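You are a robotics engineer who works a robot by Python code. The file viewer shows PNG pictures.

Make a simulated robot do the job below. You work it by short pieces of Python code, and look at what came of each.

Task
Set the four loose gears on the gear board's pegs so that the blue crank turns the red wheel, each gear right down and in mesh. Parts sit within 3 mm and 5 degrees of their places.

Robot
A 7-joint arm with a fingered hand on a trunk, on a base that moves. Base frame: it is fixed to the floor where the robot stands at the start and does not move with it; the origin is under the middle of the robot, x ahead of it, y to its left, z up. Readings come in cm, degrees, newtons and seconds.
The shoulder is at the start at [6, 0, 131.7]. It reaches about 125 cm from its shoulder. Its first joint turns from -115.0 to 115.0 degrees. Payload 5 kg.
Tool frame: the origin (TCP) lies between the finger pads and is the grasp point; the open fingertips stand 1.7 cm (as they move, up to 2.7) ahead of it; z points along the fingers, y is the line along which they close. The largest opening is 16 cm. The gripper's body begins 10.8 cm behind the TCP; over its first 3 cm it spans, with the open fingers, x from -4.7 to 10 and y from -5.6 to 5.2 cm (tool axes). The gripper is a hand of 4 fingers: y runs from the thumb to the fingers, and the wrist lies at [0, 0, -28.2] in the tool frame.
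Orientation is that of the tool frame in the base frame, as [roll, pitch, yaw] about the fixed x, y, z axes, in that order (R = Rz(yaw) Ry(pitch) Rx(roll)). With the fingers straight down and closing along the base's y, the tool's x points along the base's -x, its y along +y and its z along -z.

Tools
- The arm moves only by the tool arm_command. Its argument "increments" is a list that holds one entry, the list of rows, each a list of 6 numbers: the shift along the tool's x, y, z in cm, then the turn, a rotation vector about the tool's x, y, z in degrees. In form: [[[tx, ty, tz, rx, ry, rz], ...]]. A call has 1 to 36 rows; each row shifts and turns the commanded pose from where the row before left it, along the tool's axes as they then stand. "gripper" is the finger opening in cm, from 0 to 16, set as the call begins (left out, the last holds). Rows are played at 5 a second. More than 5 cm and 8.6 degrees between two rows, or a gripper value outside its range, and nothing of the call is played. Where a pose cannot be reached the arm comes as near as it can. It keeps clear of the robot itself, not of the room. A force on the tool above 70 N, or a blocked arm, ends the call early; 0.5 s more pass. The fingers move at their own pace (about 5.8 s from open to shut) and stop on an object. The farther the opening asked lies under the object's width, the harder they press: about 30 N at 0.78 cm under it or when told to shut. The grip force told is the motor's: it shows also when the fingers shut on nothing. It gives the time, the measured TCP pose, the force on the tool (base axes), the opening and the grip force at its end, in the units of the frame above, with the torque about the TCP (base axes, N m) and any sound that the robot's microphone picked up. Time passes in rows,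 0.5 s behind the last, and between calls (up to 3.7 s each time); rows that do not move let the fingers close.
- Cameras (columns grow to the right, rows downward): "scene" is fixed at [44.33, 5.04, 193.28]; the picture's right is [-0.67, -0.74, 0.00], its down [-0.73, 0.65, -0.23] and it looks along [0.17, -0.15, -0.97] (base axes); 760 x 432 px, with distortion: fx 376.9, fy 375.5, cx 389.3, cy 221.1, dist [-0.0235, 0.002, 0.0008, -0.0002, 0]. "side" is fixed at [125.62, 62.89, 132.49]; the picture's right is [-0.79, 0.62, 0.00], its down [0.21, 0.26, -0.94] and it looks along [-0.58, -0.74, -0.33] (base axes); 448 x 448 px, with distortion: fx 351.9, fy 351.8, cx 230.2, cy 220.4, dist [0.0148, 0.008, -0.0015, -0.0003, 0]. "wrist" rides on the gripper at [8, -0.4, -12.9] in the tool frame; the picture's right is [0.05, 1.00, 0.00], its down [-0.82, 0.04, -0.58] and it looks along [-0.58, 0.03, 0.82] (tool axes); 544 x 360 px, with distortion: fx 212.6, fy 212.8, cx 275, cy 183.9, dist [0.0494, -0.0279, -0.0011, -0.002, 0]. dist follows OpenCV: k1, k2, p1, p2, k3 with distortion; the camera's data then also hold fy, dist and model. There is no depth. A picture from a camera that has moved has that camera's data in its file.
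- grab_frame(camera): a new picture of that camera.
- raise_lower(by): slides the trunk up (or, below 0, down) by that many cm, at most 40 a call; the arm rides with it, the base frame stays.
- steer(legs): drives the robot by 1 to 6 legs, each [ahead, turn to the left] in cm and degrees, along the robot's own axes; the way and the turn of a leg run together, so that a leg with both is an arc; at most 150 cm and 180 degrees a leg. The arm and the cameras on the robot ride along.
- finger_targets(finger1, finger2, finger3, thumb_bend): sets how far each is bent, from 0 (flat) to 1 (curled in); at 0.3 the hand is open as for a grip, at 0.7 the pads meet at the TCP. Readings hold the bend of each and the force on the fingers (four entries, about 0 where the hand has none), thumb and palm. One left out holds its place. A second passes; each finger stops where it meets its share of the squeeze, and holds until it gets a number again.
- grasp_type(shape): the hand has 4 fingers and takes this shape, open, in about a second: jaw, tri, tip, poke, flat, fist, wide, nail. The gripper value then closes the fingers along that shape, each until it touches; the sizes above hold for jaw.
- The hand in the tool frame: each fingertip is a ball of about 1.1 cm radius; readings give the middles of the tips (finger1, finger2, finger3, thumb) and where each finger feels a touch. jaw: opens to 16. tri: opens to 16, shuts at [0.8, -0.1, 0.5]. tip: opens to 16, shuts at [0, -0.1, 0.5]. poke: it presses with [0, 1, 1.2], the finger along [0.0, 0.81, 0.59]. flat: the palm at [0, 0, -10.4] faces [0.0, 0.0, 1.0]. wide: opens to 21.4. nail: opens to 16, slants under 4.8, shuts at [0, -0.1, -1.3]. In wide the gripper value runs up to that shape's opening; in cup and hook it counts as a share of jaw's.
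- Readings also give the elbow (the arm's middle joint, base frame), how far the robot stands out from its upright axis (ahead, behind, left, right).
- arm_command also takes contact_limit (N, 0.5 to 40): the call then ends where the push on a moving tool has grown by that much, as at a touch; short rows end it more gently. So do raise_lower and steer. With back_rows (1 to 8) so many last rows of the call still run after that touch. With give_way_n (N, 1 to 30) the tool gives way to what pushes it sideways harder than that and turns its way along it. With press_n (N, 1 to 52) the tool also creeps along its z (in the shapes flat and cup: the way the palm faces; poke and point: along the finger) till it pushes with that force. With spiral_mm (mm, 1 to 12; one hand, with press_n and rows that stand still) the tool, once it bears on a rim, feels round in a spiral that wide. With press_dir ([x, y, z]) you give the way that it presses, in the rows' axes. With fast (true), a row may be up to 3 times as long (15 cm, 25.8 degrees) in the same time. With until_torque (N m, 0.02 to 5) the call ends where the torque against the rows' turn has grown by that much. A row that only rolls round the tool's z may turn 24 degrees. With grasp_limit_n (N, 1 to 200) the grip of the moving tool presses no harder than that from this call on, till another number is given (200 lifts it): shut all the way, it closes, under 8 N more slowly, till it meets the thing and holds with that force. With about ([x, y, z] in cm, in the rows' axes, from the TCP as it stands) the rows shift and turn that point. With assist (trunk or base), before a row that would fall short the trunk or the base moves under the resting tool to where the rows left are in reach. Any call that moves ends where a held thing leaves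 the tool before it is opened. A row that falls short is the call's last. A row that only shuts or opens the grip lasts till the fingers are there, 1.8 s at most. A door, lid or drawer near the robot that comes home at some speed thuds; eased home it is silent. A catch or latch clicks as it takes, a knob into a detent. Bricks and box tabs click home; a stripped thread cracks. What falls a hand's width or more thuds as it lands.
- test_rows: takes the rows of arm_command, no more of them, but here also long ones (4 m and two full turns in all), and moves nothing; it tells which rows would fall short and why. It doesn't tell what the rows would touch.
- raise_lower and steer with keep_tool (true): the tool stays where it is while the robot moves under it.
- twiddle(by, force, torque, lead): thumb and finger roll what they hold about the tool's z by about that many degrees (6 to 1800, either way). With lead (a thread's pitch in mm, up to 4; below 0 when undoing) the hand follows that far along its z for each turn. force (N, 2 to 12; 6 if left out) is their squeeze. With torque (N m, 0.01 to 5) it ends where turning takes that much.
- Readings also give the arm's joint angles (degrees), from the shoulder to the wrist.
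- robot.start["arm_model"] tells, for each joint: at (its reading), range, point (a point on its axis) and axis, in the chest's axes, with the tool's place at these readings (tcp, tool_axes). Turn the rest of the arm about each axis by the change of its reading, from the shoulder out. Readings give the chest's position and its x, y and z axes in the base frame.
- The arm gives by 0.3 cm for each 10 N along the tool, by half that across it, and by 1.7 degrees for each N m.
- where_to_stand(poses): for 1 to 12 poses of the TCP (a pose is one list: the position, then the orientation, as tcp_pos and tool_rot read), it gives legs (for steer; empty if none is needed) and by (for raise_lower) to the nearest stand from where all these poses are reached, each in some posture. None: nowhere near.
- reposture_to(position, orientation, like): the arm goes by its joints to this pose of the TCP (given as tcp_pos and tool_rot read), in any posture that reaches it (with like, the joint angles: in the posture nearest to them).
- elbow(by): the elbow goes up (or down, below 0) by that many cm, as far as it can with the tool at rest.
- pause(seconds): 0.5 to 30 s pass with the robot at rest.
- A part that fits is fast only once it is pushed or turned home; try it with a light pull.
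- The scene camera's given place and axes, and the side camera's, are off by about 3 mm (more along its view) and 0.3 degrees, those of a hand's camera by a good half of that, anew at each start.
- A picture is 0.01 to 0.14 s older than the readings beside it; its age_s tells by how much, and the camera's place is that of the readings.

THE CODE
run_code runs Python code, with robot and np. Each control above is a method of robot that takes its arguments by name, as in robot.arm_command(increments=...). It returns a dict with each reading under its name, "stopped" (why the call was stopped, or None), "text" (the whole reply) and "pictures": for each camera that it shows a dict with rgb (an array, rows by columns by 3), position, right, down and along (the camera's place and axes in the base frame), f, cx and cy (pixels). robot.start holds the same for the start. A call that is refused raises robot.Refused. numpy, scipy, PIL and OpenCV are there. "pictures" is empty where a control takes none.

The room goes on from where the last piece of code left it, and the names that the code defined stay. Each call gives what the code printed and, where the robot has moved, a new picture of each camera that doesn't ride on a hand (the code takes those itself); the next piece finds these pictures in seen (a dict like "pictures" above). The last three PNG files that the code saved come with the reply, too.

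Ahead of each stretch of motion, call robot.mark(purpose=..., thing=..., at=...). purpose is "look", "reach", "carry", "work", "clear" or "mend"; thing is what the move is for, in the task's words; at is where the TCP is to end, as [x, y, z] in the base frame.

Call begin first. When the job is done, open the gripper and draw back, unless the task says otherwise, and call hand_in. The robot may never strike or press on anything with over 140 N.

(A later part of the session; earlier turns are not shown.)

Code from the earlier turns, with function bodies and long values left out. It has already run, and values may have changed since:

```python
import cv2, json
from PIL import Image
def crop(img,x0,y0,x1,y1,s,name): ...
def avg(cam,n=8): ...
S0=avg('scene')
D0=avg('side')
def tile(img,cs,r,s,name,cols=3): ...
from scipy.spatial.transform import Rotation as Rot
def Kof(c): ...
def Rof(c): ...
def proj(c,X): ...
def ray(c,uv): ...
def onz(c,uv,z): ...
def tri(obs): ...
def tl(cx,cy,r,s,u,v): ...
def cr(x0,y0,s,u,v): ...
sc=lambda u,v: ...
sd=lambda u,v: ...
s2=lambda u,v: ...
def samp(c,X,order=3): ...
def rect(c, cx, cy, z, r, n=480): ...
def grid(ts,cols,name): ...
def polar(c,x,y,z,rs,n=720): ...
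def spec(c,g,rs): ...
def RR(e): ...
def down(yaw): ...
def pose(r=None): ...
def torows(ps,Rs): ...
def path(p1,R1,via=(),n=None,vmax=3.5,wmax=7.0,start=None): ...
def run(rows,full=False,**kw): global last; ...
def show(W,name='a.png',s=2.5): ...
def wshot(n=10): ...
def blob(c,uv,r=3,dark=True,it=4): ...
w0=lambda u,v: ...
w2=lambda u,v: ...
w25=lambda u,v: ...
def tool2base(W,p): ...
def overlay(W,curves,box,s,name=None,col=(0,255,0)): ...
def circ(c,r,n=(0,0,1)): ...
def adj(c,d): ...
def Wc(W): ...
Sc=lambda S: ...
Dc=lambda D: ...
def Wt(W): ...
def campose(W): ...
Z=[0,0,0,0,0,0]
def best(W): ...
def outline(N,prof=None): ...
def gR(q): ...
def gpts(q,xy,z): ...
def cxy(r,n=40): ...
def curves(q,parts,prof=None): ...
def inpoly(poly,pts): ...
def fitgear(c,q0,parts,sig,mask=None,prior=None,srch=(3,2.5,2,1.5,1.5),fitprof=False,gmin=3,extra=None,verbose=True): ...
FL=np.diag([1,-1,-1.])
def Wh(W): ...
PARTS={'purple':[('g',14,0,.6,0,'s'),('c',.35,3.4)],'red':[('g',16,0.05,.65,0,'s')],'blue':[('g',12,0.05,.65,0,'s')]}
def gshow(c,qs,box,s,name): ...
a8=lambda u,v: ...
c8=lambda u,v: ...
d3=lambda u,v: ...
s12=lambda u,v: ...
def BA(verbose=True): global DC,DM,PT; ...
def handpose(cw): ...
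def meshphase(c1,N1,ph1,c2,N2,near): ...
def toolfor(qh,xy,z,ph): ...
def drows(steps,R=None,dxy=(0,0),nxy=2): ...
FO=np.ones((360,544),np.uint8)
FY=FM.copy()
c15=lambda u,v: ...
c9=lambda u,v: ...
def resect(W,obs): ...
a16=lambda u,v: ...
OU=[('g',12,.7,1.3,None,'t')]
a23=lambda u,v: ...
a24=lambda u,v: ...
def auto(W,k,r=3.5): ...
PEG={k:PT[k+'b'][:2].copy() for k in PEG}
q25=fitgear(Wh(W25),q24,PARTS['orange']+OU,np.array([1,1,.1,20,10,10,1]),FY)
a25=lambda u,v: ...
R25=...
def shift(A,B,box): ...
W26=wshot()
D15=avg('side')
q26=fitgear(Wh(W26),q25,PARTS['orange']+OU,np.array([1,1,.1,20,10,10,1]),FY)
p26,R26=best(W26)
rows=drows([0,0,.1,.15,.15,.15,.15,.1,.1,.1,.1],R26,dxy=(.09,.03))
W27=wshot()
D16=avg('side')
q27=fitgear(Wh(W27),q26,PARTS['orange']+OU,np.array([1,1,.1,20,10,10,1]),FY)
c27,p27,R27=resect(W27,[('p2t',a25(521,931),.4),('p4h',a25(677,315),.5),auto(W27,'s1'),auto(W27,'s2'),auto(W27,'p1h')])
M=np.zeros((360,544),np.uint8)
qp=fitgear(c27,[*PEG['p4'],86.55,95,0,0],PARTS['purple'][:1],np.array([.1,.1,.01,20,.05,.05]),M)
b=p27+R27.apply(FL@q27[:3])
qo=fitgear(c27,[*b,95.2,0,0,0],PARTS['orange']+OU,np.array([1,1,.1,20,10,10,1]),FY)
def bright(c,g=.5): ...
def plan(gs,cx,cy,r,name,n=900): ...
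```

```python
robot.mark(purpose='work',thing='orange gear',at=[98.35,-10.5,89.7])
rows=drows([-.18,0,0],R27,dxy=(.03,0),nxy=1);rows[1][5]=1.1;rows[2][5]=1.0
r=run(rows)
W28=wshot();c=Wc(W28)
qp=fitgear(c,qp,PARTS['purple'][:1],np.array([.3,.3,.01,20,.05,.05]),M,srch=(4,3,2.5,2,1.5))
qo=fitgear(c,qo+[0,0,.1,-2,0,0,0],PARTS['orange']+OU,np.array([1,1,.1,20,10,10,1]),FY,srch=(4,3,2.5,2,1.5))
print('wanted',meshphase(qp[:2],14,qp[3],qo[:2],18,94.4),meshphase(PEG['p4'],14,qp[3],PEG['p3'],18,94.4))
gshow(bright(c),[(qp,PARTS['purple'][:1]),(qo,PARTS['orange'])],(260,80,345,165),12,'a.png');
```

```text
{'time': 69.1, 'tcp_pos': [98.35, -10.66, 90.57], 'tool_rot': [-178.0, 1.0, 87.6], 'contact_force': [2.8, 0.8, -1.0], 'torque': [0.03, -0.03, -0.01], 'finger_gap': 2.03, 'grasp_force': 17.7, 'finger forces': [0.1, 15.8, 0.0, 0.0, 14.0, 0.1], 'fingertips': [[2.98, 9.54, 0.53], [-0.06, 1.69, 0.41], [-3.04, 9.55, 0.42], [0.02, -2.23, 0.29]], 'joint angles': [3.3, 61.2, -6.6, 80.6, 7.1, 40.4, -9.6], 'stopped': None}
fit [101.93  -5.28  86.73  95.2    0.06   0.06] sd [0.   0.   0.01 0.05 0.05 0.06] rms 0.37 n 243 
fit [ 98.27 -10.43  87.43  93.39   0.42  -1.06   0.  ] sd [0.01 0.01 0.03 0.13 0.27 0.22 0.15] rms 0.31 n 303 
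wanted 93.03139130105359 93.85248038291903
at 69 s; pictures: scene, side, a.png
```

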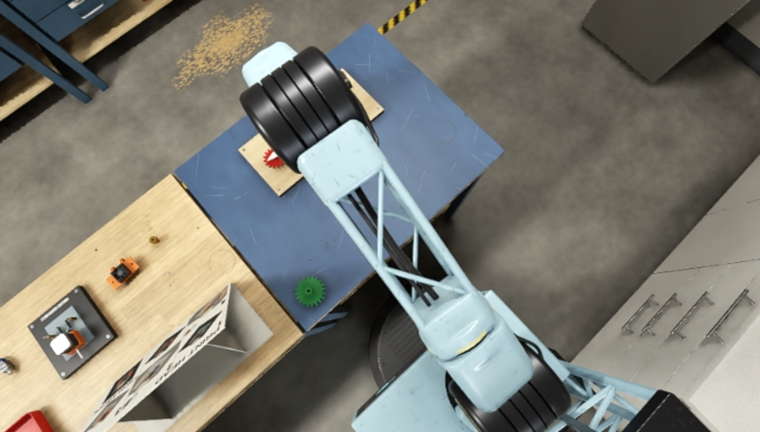

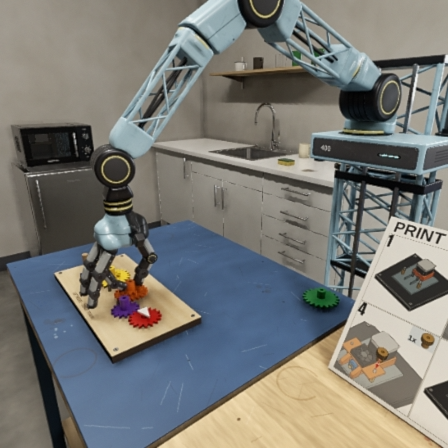

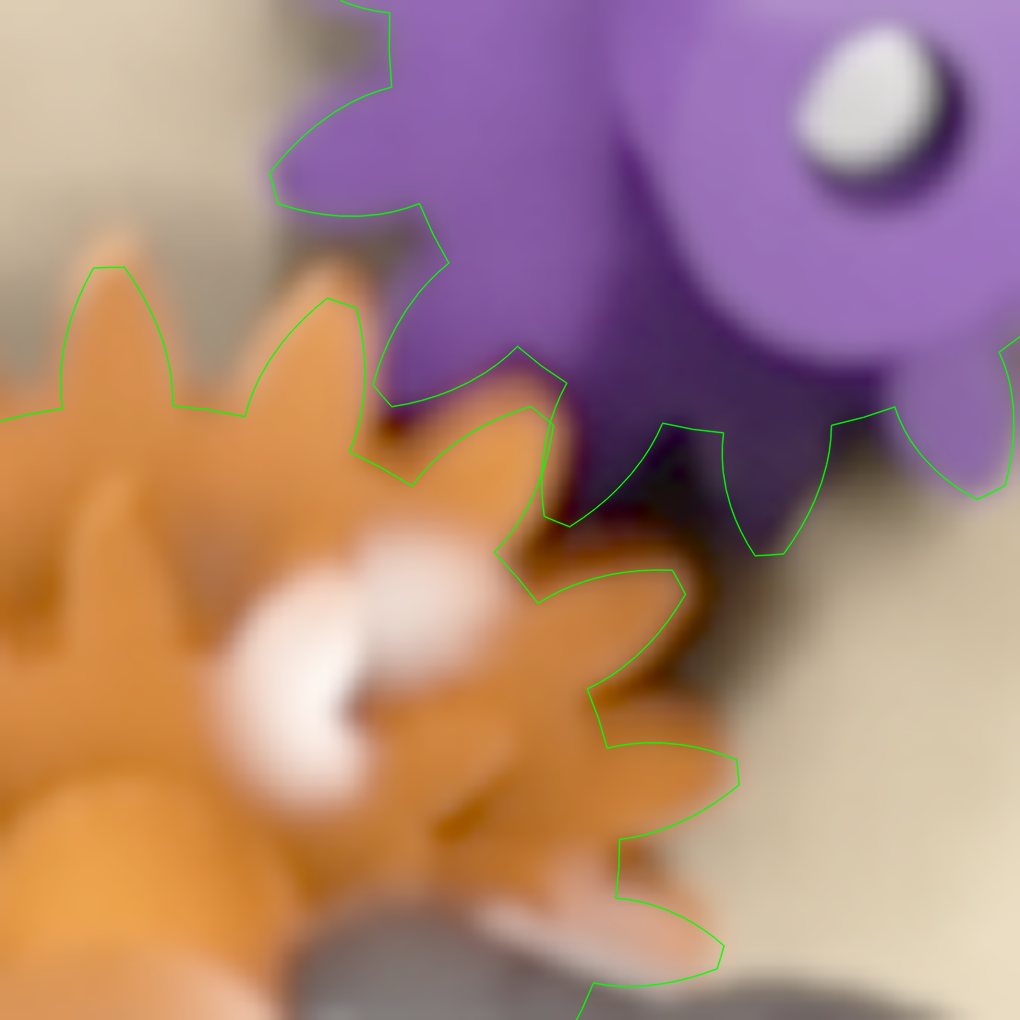

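```python
r=run(drows([.15,.15,.15,.15,.15,.15,.1,.1,.1,.1],best(W28)[1],dxy=(.04,0)),full=True,contact_limit=6)
W29=wshot();D17=avg('side');print(campose(W29)[0])
c=Wc(W29)
qp=fitgear(c,qp,PARTS['purple'][:1],np.array([.3,.3,.01,20,.05,.05]),M,srch=(4,3,2.5,2,1.5))
q29=fitgear(Wh(W29),q27,PARTS['orange']+OU,np.array([1,1,.1,20,10,10,1]),FY)
crop(W29['rgb'],200,30,420,240,5,'a.png');crop(D17['rgb'],80,245,170,335,12,'b.png')
qg=fitgear(Sc(S0),[*PT['green'][:2],84.75,0,0,0],[('g',20,.7,1.3,0,'s')],np.array([.1,.1,.01,20,.05,.05]),srch=(1.5,1,1))
print('sign',tri([(Sc(S0),(231,284)),(Dc(D0),(330,368))]),onz(Sc(S0),[(273,334),(247,352)],84.75))
for z in (100,105,110,115): print(z,onz(Dc(D0),(391,217),z),proj(Sc(S0),onz(Dc(D0),(391,217),z)))
```

```text
time: 70.6
tcp_pos: [98.48, -10.59, 90.32]
tool_rot: [-178.0, 1.1, 87.6]
contact_force: [0.4, -0.8, 1.1]
torque: [-0.03, 0.0, 0.02]
finger_gap: 2.15
grasp_force: 17.7
shape: tip
bend: [0.27, 0.69, 0.27, 0.64]
finger forces: [0.0, 15.8, 0.0, 0.0, 15.7, 0.0]
fingertips: [[2.98, 9.54, 0.53], [-0.01, 1.54, 0.42], [-3.04, 9.55, 0.42], [0.02, -2.23, 0.29]]
touch: [-, [0.16, 0.85, 0.4], -, [-0.13, -1.34, 0.34]]
joint angles: [3.3, 61.5, -6.6, 80.2, 7.1, 40.6, -9.5]
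elbow: [68.05, -3.16, 151.77]
joints allow a turn about the tool's z of: [210.0, -200.0]
trunk travel left (down, up): [-67.2, 31.8]
robot x, y, heading: [16.35, 0.2, 0.2]
stands out: [93.1, 31.0, 35.0, 35.0]
chest position: [16.1, -0.01, 131.61]
chest axes: [[1.0, 0.0, -0.0001], [0.0, 1.0, 0.0], [0.0001, 0.0, 1.0]]
stopped in row 5: the force on the tool changed by as much as was asked; the commanded pose now lies on the row's line, as far along as the tool got
[ 98.41 -10.57  90.33]
fit [101.85  -5.23  86.76  95.44   0.09   0.08] sd [0.   0.   0.02 0.05 0.06 0.05] rms 0.37 n 239 
fit [ 0.23  0.07 -3.01  6.07 -3.91 -1.92  0.03] sd [0.01 0.01 0.03 0.14 0.23 0.27 0.15] rms 0.28 n 296 
fit [62.15 18.07 84.75  4.04 -0.    0.  ] sd [0.02 0.02 0.01 0.23 0.05 0.05] rms 0.08 n 386 
sign (array([78.82, 33.48, 84.98]), [array([ 0.1 , -0.28]), array([0.47, 0.09])]) [[60.02 33.25 84.75]
 [61.06 41.54 84.75]]
100 [ 32.08  17.39 100.  ] [[382.41 383.66]]
105 [ 46.56  24.43 105.  ] [[314.84 359.38]]
110 [ 61.03  31.47 110.  ] [[241.42 332.71]]
115 [ 75.51  38.51 115.  ] [[161.81 303.46]]
at 71 s; pictures: scene, side, a.png, b.png
```

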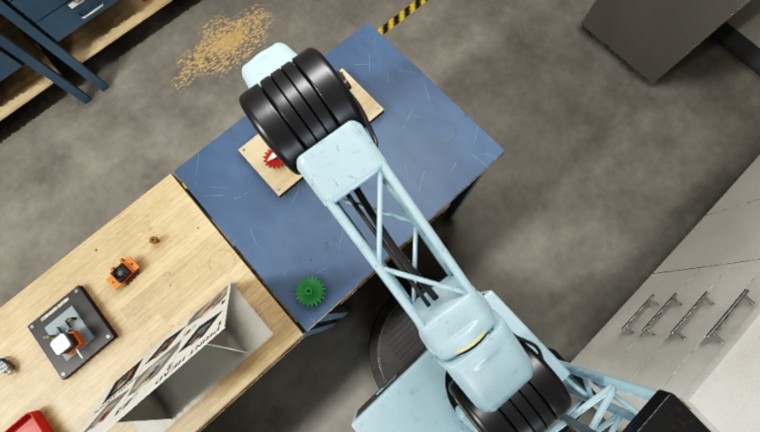

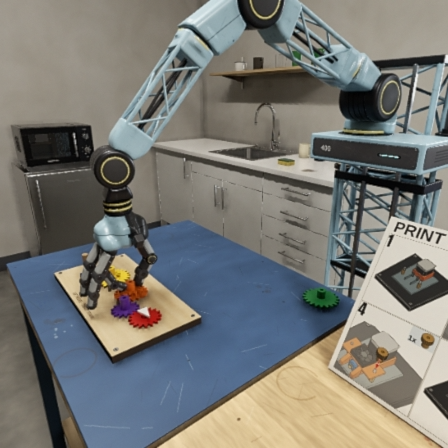

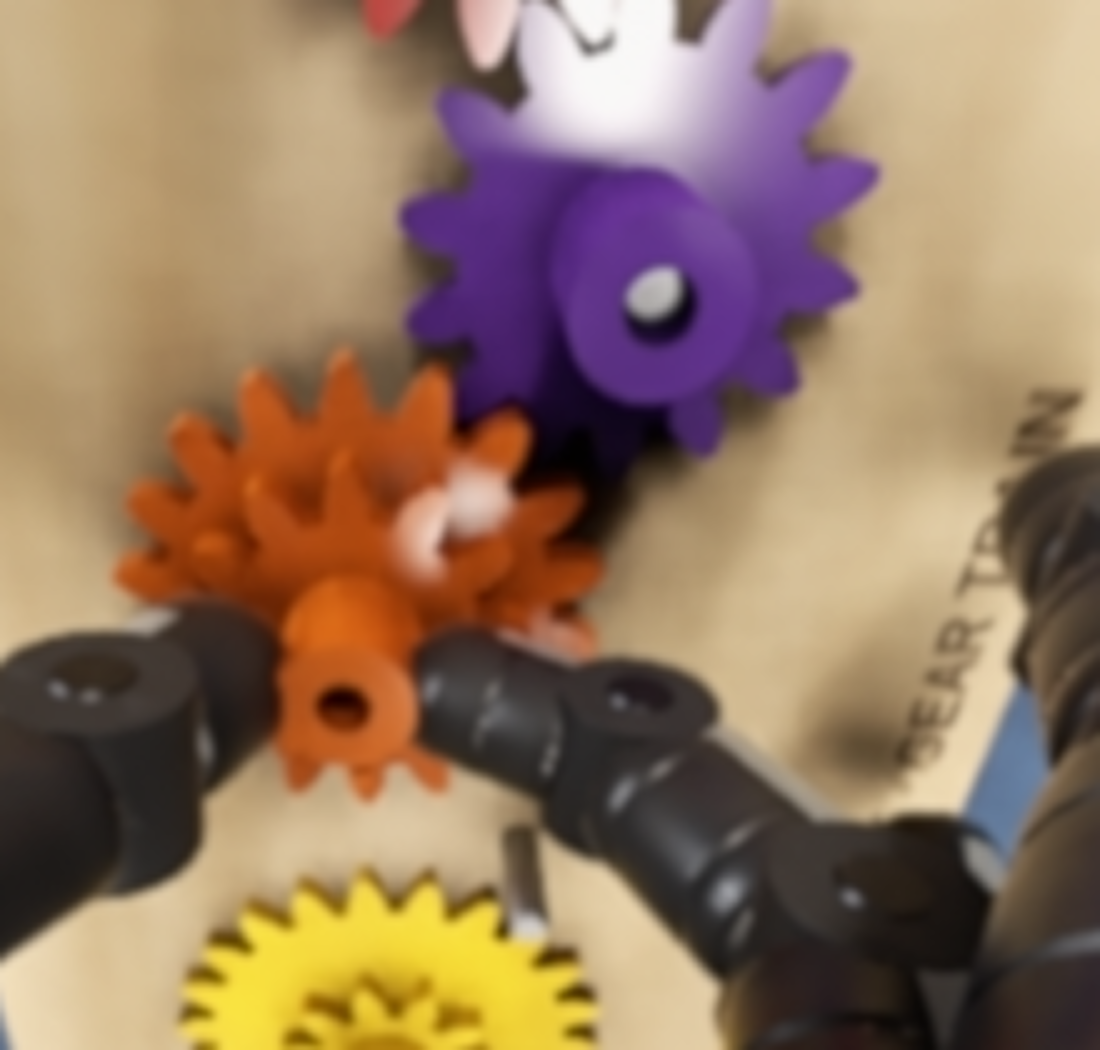

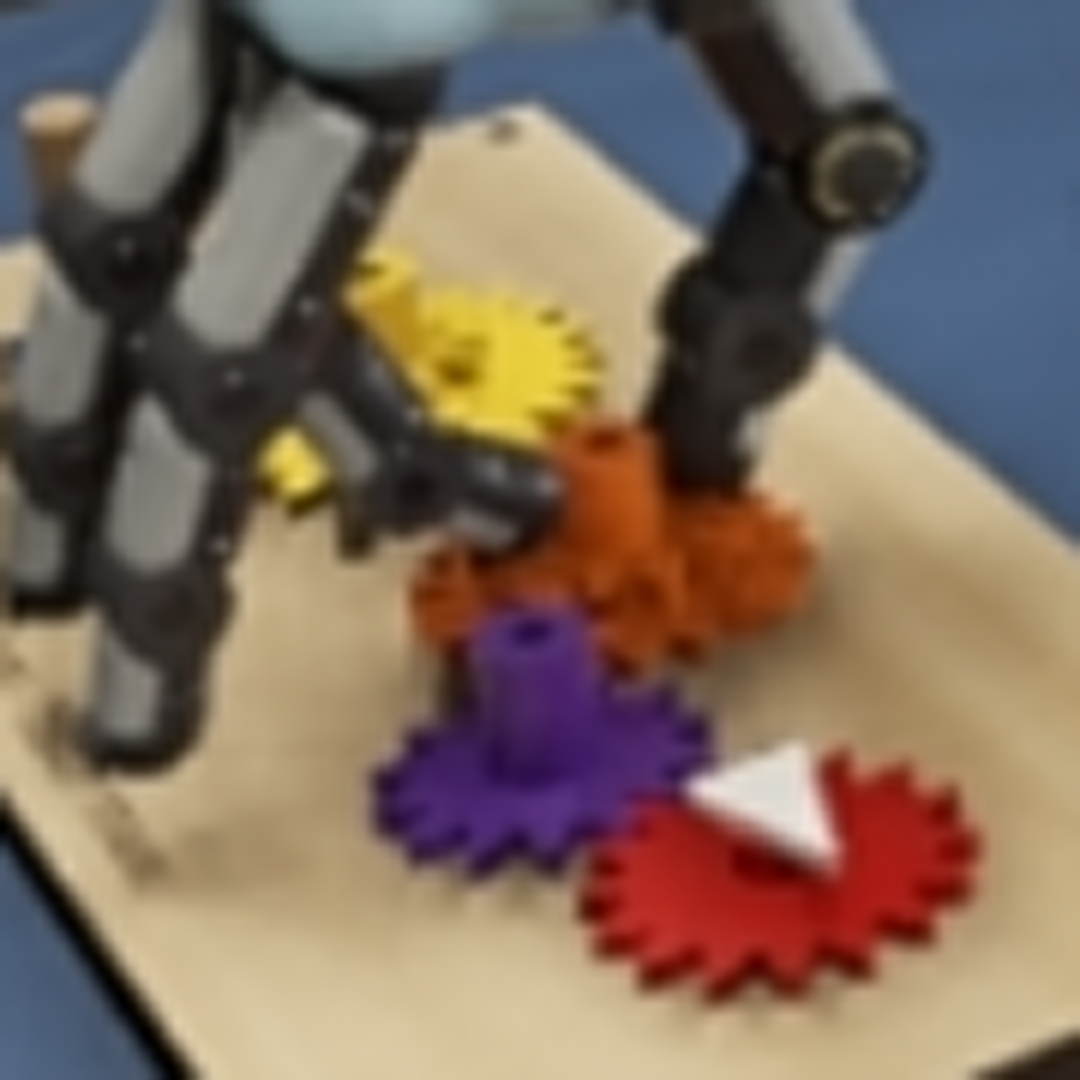

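```python
W29=wshot(40);c=Wc(W29);p29,R29=campose(W29)
M=np.zeros((360,544),np.uint8);M[:100,275:]=1;M[:124,330:]=1
qp=fitgear(c,[101.85,-5.23,86.65,95.4,0,0],PARTS['purple'][:1],np.array([.3,.3,.001,20,1,1]),M,srch=(4,3,2.5,2,1.5))
qo=fitgear(c,[98.27,-10.43,87.25,93.6,0,0,0],PARTS['orange']+OU,np.array([1,1,.001,20,10,10,1]),FY,srch=(4,3,2.5,2,1.5))
print('wanted',meshphase(qp[:2],14,qp[3],qo[:2],18,94.4),np.linalg.norm(qp[:2]-qo[:2]))
cb=bright(c,.45)
im=overlay(cb,[curves(qp,PARTS['purple'])[0][0]],(270,85,335,150),16)
im2=overlay(cb,[curves(qo,PARTS['orange'])[1][0]],(270,85,335,150),16,col=(0,0,255))
Image.fromarray(((im.astype(int)+im2)//2).astype(np.uint8)).save('a.png')
crop(cb['rgb'],270,85,335,150,16,'c.png')
plan([(*qp[:2],14,qp[3]),(*qo[:2],18,qo[3])],100.2,-7.5,2.5,'b.png')
```

```text
fit [101.87  -5.24  86.65  95.53   1.9    0.33] sd [0.   0.   0.   0.06 0.35 0.31] rms 0.36 n 235 
fit [ 98.21 -10.44  87.25  93.22   0.64  -1.49   0.14] sd [0.01 0.01 0.   0.15 0.24 0.22 0.16] rms 0.32 n 293 
wanted 93.28309968564868 6.357899914020679
at 71 s; pictures: a.png, c.png, b.png
```

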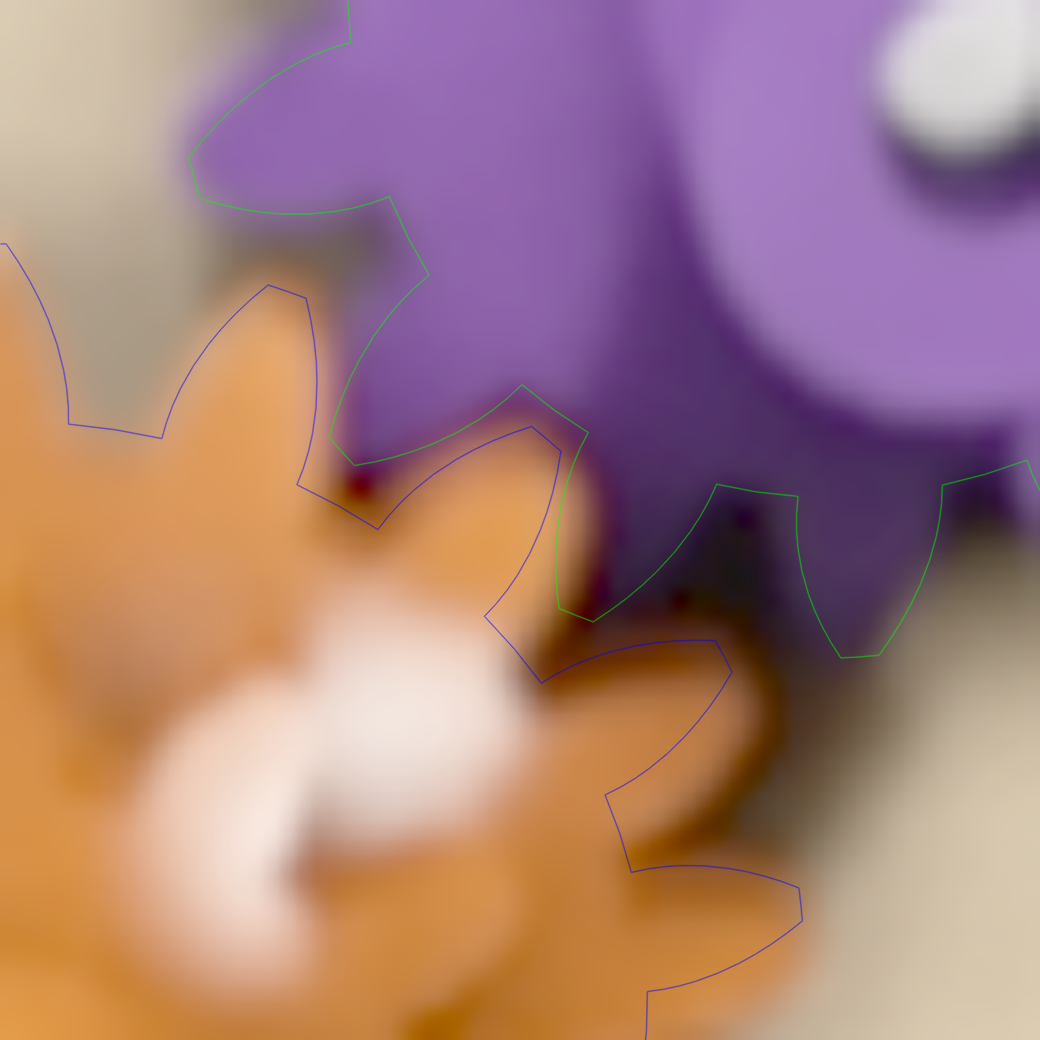

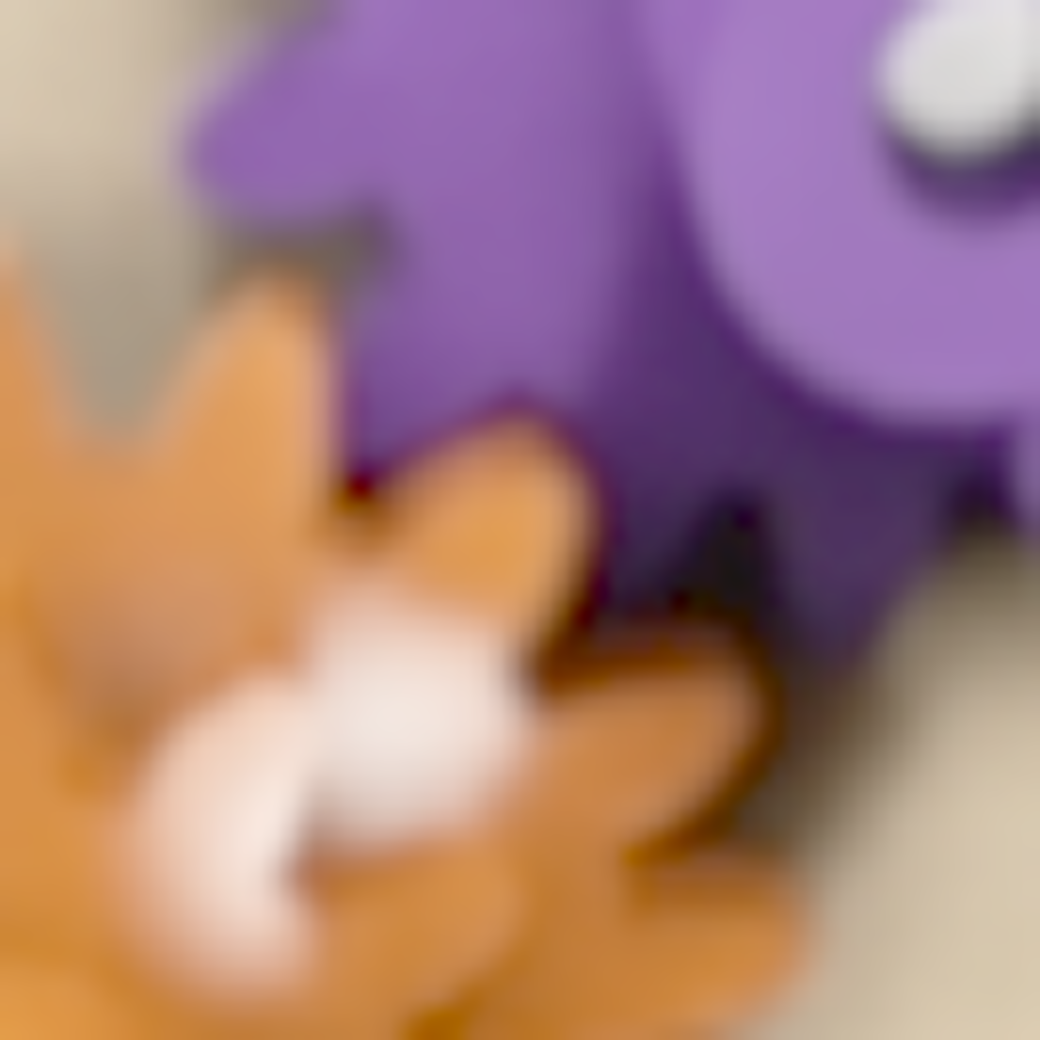

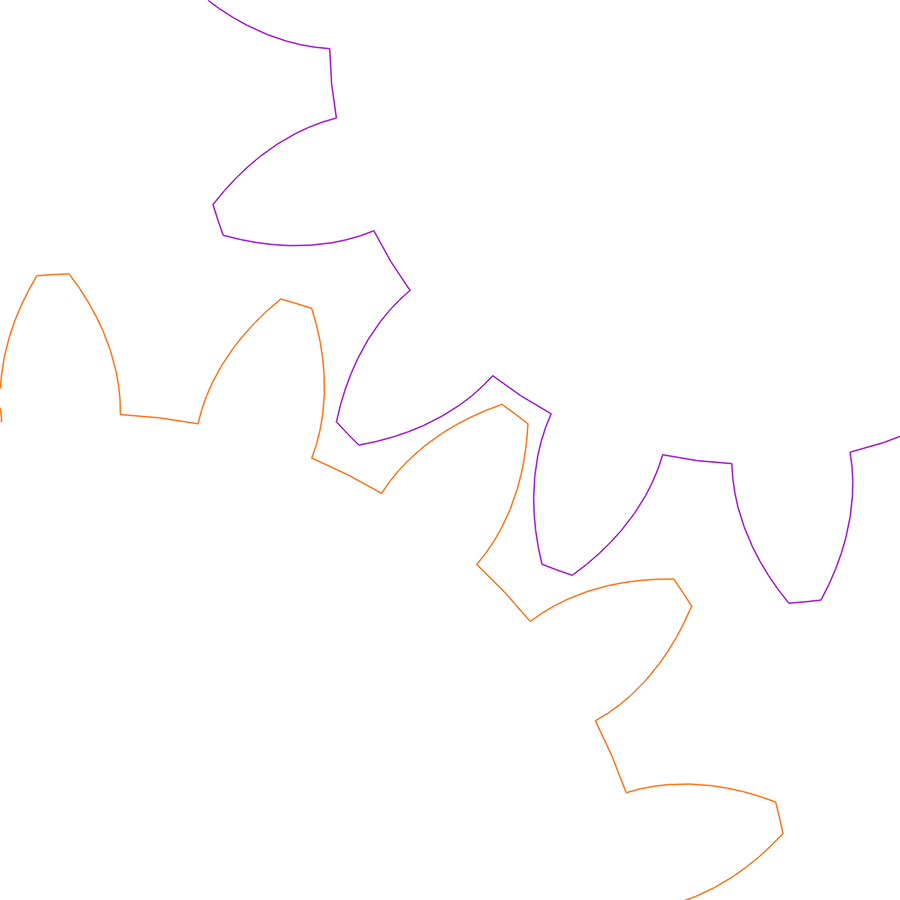

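```python
# gear pose in the hand from this picture
RH=R29*Rot.from_matrix(FL);qo2=qo.copy();qo2[4]=.9;qo2[5]=-1.7
bH=RH.inv().apply(qo2[:3]-p29);RgH=RH.inv()*gR(qo2)
def tf(xy,z,ph):
    RH2=Rot.from_rotvec([0,0,ph],degrees=True)*RgH.inv();return np.r_[xy,z]-RH2.apply(bH),RH2*Rot.from_matrix(FL)
p,R=tf(qo[:2]+[-.1,-.13],87.37,93.4);print(p-p29,R.as_euler('xyz',degrees=True))
rows=path(p,R,via=[p29+[0,0,.15]],n=3,start=(p29,R29))+drows([.05,.1,.12,.15,.15,.15,.1,.1,.1,.1],R)
r=run(rows,full=True,contact_limit=7)
W30=wshot();D18=avg('side');print(campose(W30)[0]);c=Wc(W30)
q30=fitgear(Wh(W30),q29,PARTS['orange']+OU,np.array([1,1,.1,20,10,10,1]),FY)
crop(W30['rgb'],200,30,420,240,5,'a.png');crop(D18['rgb'],80,245,170,335,12,'b.png')
```

```text
[-0.01 -0.08  0.11] [-176.24    2.06   87.8 ]
time: 73.6
tcp_pos: [98.45, -10.6, 89.92]
tool_rot: [-176.6, 2.0, 87.4]
contact_force: [0.8, 1.4, 1.7]
torque: [-0.02, -0.02, -0.05]
finger_gap: 2.13
grasp_force: 18.3
shape: tip
bend: [0.27, 0.69, 0.27, 0.64]
finger forces: [0.0, 15.9, 0.1, 0.0, 15.6, 0.0]
fingertips: [[2.98, 9.54, 0.53], [-0.01, 1.54, 0.42], [-3.04, 9.55, 0.42], [0.02, -2.23, 0.29]]
touch: [-, [0.06, 0.8, 0.37], -, [-0.13, -1.36, 0.27]]
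joint angles: [2.5, 62.6, -7.4, 78.6, 6.5, 42.5, -8.5]
elbow: [68.49, -2.21, 150.83]
joints allow a turn about the tool's z of: [210.0, -200.0]
trunk travel left (down, up): [-67.2, 31.8]
robot x, y, heading: [16.35, 0.2, 0.2]
stands out: [93.1, 31.0, 35.0, 35.0]
chest position: [16.11, 0.0, 131.6]
chest axes: [[1.0, 0.0, -0.0001], [0.0, 1.0, -0.0001], [0.0001, 0.0001, 1.0]]
stopped in row 12: the force on the tool changed by as much as was asked; the commanded pose now lies on the row's line, as far along as the tool got
[ 98.51 -10.46  89.85]
fit [ 0.09  0.16 -2.97  3.91 -2.6   1.66  0.61] sd [0.01 0.01 0.03 0.13 0.22 0.29 0.16] rms 0.36 n 308
at 74 s; pictures: scene, side, a.png, b.png
```

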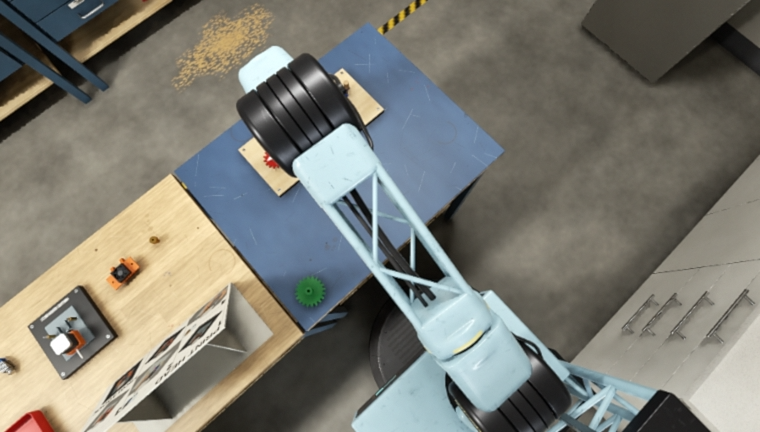

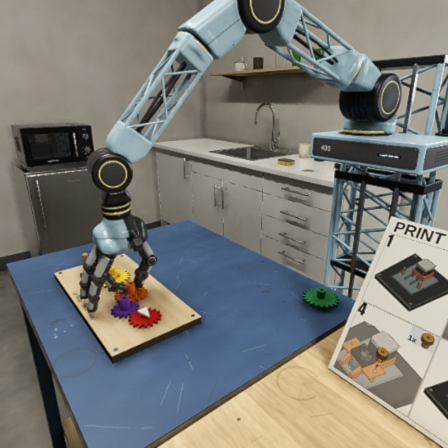

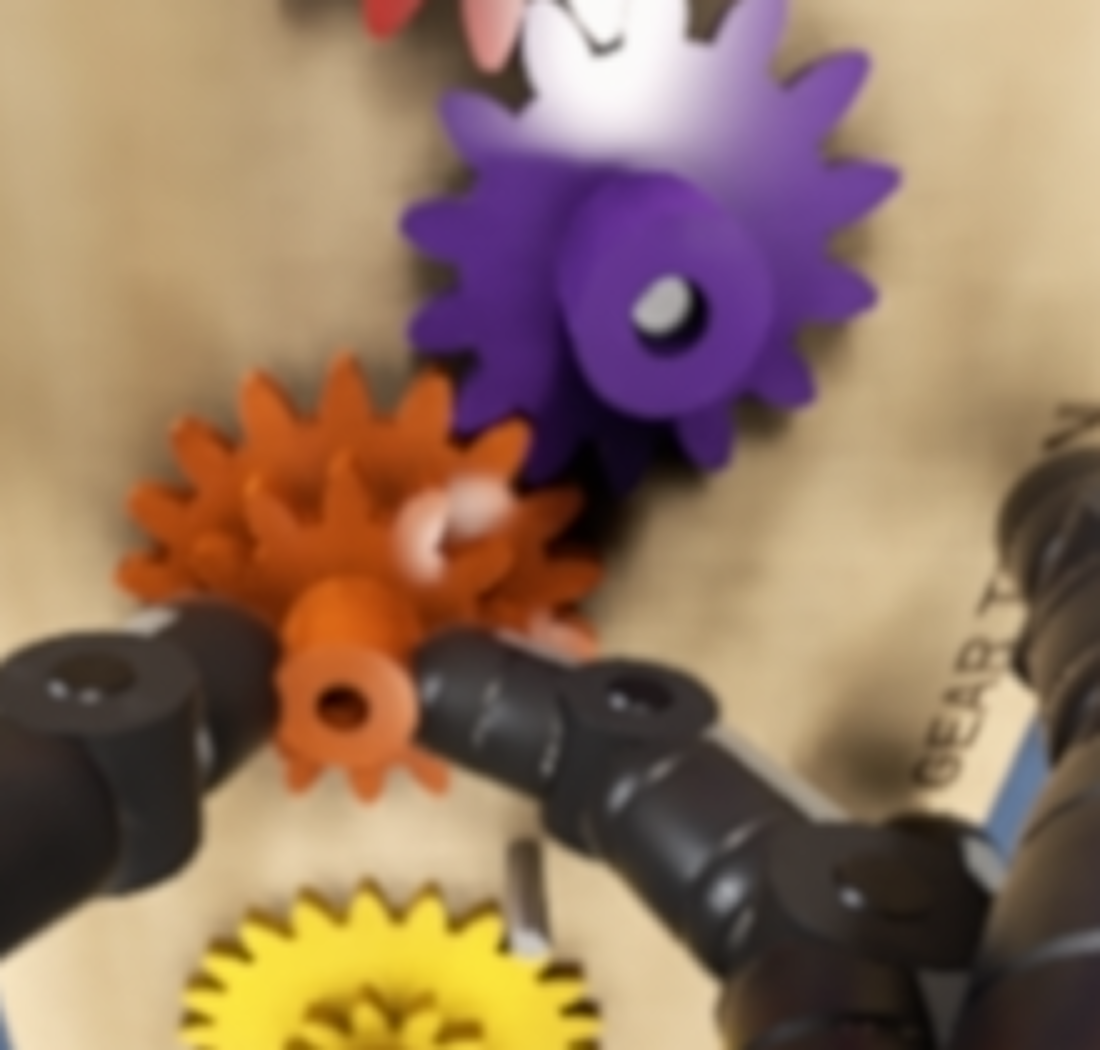

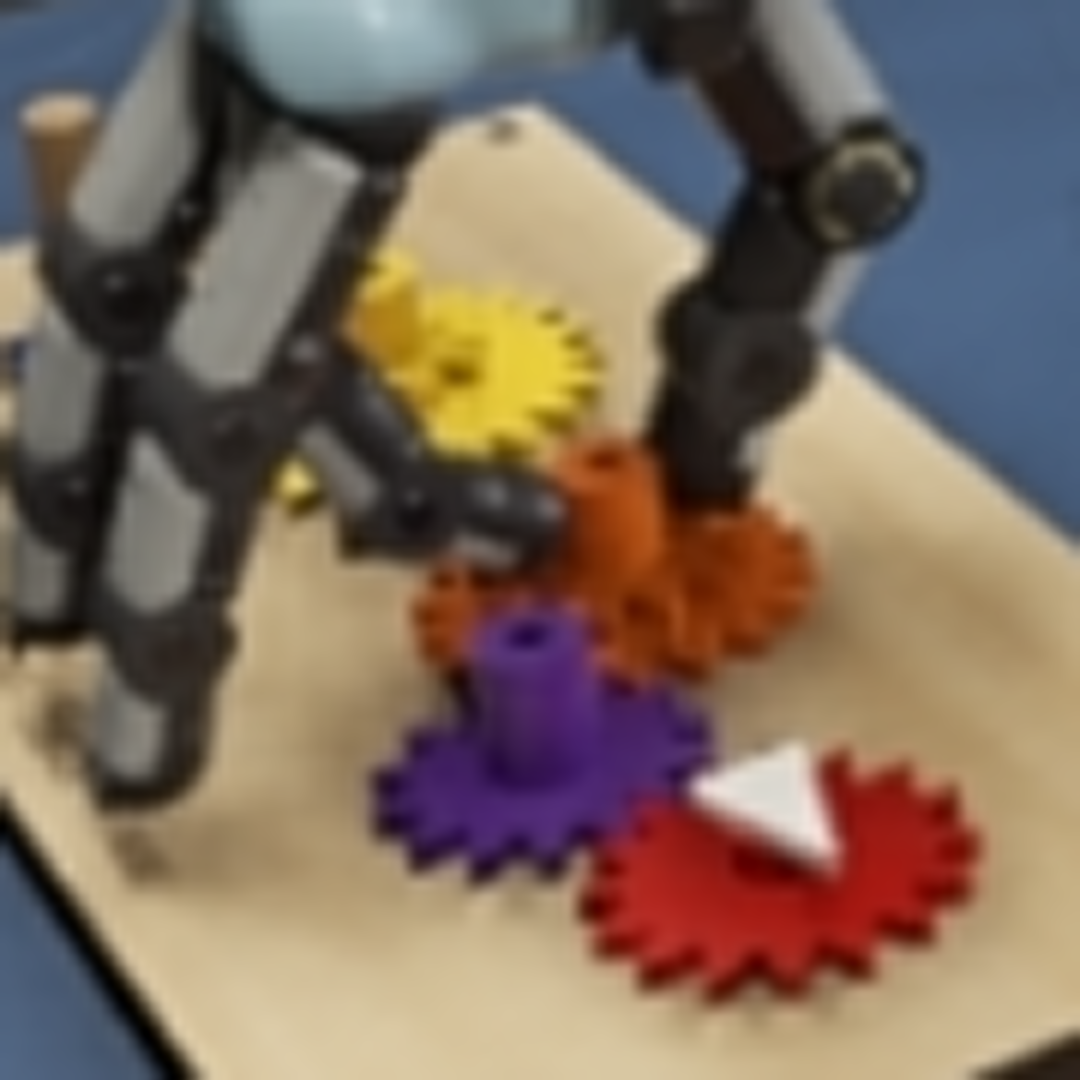

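```python
def hubz(D,k,uv):
    zs=np.linspace(89,91.5,251);e=np.linalg.norm(proj(Dc(D),np.c_[np.tile(PEG[k],(251,1)),zs])-uv,axis=1);return round(zs[e.argmin()],2),round(e.min(),2)
z,e=hubz(D18,'p3',cr(80,245,12,604,459));print(z,e,hubz(D18,'p4',cr(80,245,12,530,635)))
assert z<90.1
p30,R30=best(W30)
robot.mark(purpose='clear',thing='orange gear',at=[float(p30[0]),float(p30[1]),93.5])
r=run([Z,Z],gripper=4.2)
R=down(95);h=PT['green'];p=h.copy();p[2]=92.0
robot.mark(purpose='reach',thing='green gear',at=[float(h[0]),float(h[1]),88.3])
rows=path(p,R,via=[[p30[0],p30[1],100],[p30[0]-3,p30[1]+2,97],[p[0]+2,p[1]-2,98]],n=20,start=(p30,R30))
t=robot.test_rows(increments=[rows])['text'];print(t)
if t.startswith('every row'):
    r=run(rows)
    W31=wshot();S6=avg('scene');D19=avg('side');show(W31,'b.png');print(campose(W31)[0])
    PARTS['green']=[('g',20,.7,1.3,0,'s'),('c',.35,3.3)]
    qg=fitgear(Wc(W31),[*h[:2],84.8,94,0,0],PARTS['green'],np.array([1,1,.01,20,1,1]),FO)
    gshow(Wc(W31),[(qg,PARTS['green'])],(205,65,340,195),8,'a.png');crop(D19['rgb'],75,245,165,335,12,'c.png')
```

```text
89.93 0.18 (np.float64(89.89), np.float64(0.07))
{'time': 75.3, 'tcp_pos': [98.43, -10.68, 89.89], 'tool_rot': [-176.6, 2.0, 87.5], 'contact_force': [-0.1, -0.1, 0.2], 'torque': [-0.03, 0.01, 0.02], 'finger_gap': 4.43, 'grasp_force': 0.1, 'finger forces': [0.0, 0.0, 0.0, 0.0, 0.0, 0.0], 'fingertips': [[2.94, 12.55, -1.51], [0.08, 3.32, 0.59], [-2.96, 12.36, -1.42], [0.0, -3.41, 0.45]], 'joint angles': [2.6, 62.5, -7.4, 78.7, 6.5, 42.4, -8.5], 'stopped': None}
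every row is in reach
fingertips at the last pose, as now bent (base frame): [[74.1, 21.9, 93.5], [65.2, 18.1, 91.4], [74.6, 15.9, 93.4], [58.6, 17.5, 91.6]]
{'time': 79.8, 'tcp_pos': [62.03, 17.79, 91.96], 'tool_rot': [-179.8, -0.1, 94.9], 'contact_force': [-0.1, -0.1, -0.4], 'torque': [0.02, -0.02, 0.01], 'finger_gap': 4.43, 'grasp_force': 0.1, 'finger forces': [0.1, 0.1, 0.0, 0.0, 0.0, 0.1], 'fingertips': [[2.98, 12.32, -1.29], [0.05, 3.27, 0.62], [-2.99, 12.57, -1.48], [0.0, -3.41, 0.45]], 'joint angles': [-24.9, 42.0, -1.0, 134.4, 12.2, 3.9, 7.1], 'stopped': None}
[62.1  17.94 92.05]
fit [62.18 17.93 84.9  94.22 -0.07 -0.32] sd [0.01 0.01 0.03 0.08 0.23 0.23] rms 0.35 n 393
at 80 s; pictures: scene, side, b.png, a.png, c.png
```

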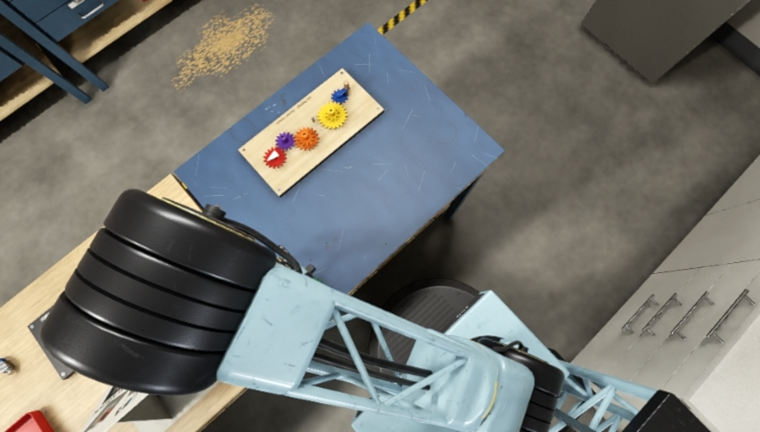

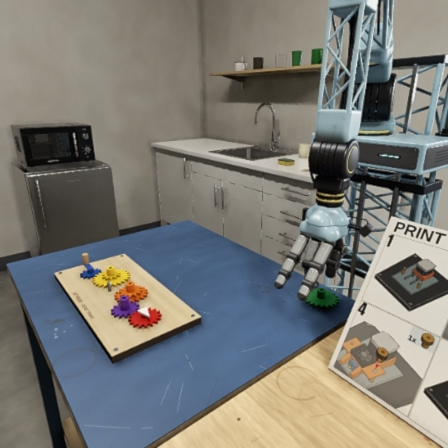

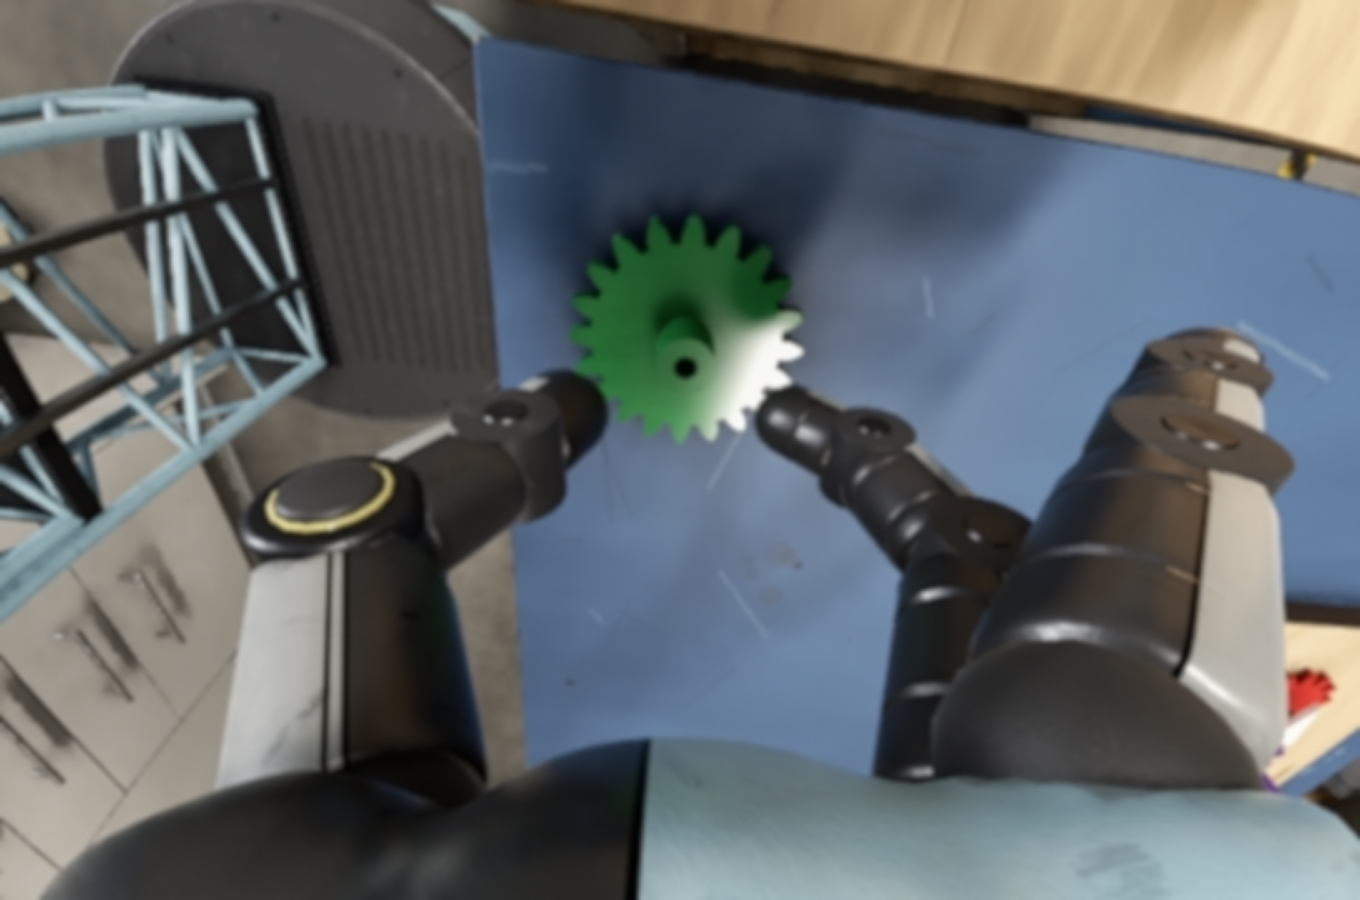

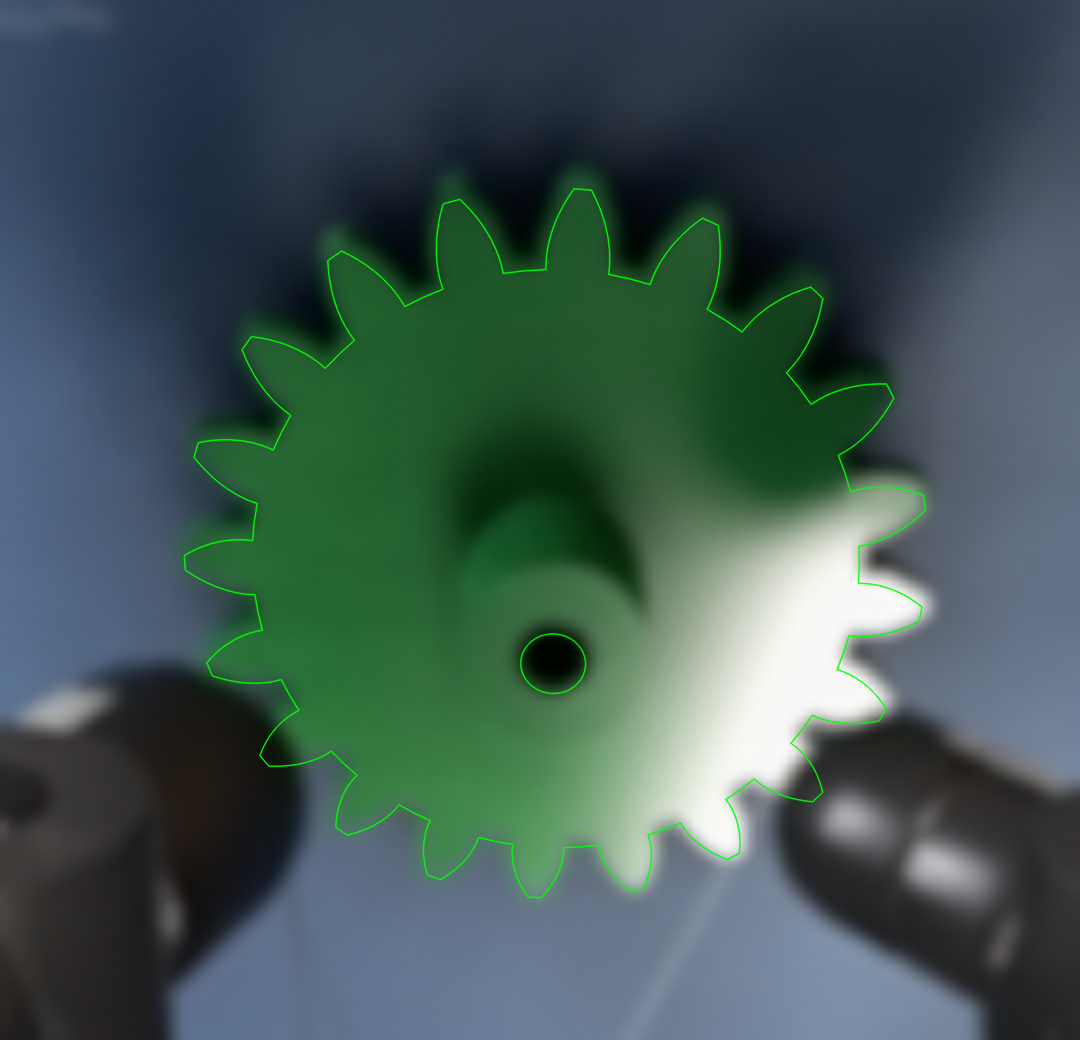

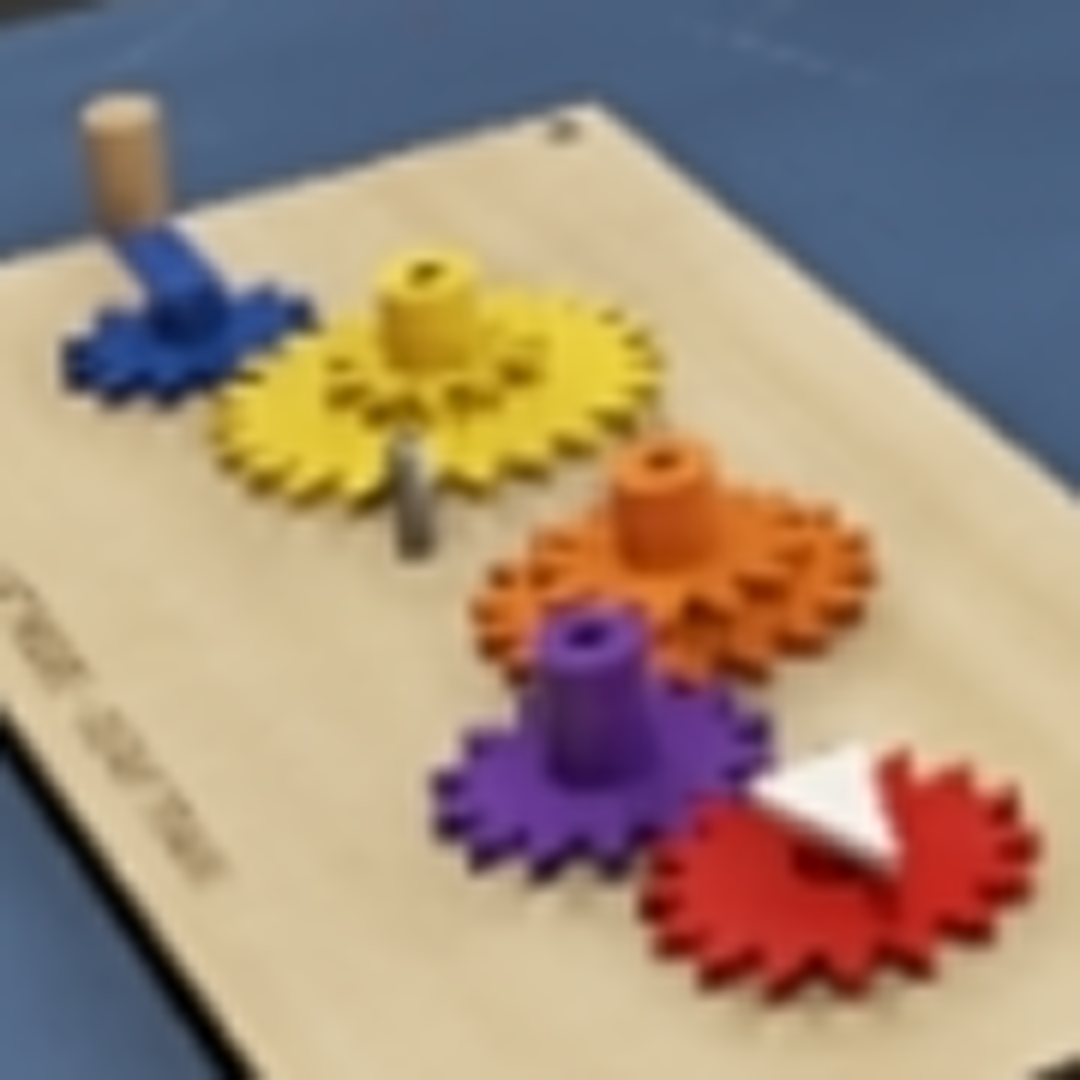

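```python
p31,R31=campose(W31)
h=onz(Wc(W31),cr(205,65,8,553,658),88.2);print(h)
R=RR([181,0,95]);p=h-R.apply([0,-.05,.3]);p[2]=88.8
r=run(path(p,R,via=[[p[0],p[1],91]],n=6,start=(p31,R31)),gripper=2.5)
W32=wshot();p32,R32=campose(W32);print(p32)
q32=fitgear(Wh(W32),[0,0.05,-3.8,-.8,-1,0],PARTS['green'],np.array([1,1,.1,20,1,1]),FY,srch=(4,3,2.5,2,1.5,1.5))
print(gpts(q32[:6],np.zeros((1,2)),3.3))
gshow(bright(Wh(W32),.7),[(q32,PARTS['green'])],(195,75,355,205),8,'b.png');
fitgear(Sc(S6),[*PEG['p3'],86.55,93.5,0,0],PARTS['orange'],np.array([.1,.1,.01,20,.05,.05]),srch=(1.5,1,1));
```

```text
[62.16 18.   88.2 ]
{'time': 81.5, 'tcp_pos': [62.25, 17.84, 88.76], 'tool_rot': [-179.6, 0.0, 95.4], 'contact_force': [0.3, -0.1, -0.1], 'torque': [0.0, -0.03, 0.0], 'finger_gap': 2.51, 'grasp_force': 0.0, 'finger forces': [0.0, 0.0, 0.0, 0.1, 0.0, 0.1], 'fingertips': [[2.97, 11.77, -0.95], [0.0, 2.31, 0.56], [-3.01, 12.42, -1.27], [0.0, -2.67, 0.41]], 'joint angles': [-24.1, 46.5, -0.1, 132.9, 11.9, 1.0, 6.7], 'stopped': None}
[62.13 17.92 88.74]
fit [ 0.06  0.12 -3.75 -0.93 -0.51 -0.46] sd [0.01 0.01 0.02 0.1  0.22 0.21] rms 0.34 n 235 
[[ 0.04  0.15 -0.45]]
fit [ 98.17 -10.48  86.55  92.71   0.     0.  ] sd [0.02 0.02 0.01 0.28 0.05 0.05] rms 0.11 n 378
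at 82 s; pictures: scene, side, b.png
```

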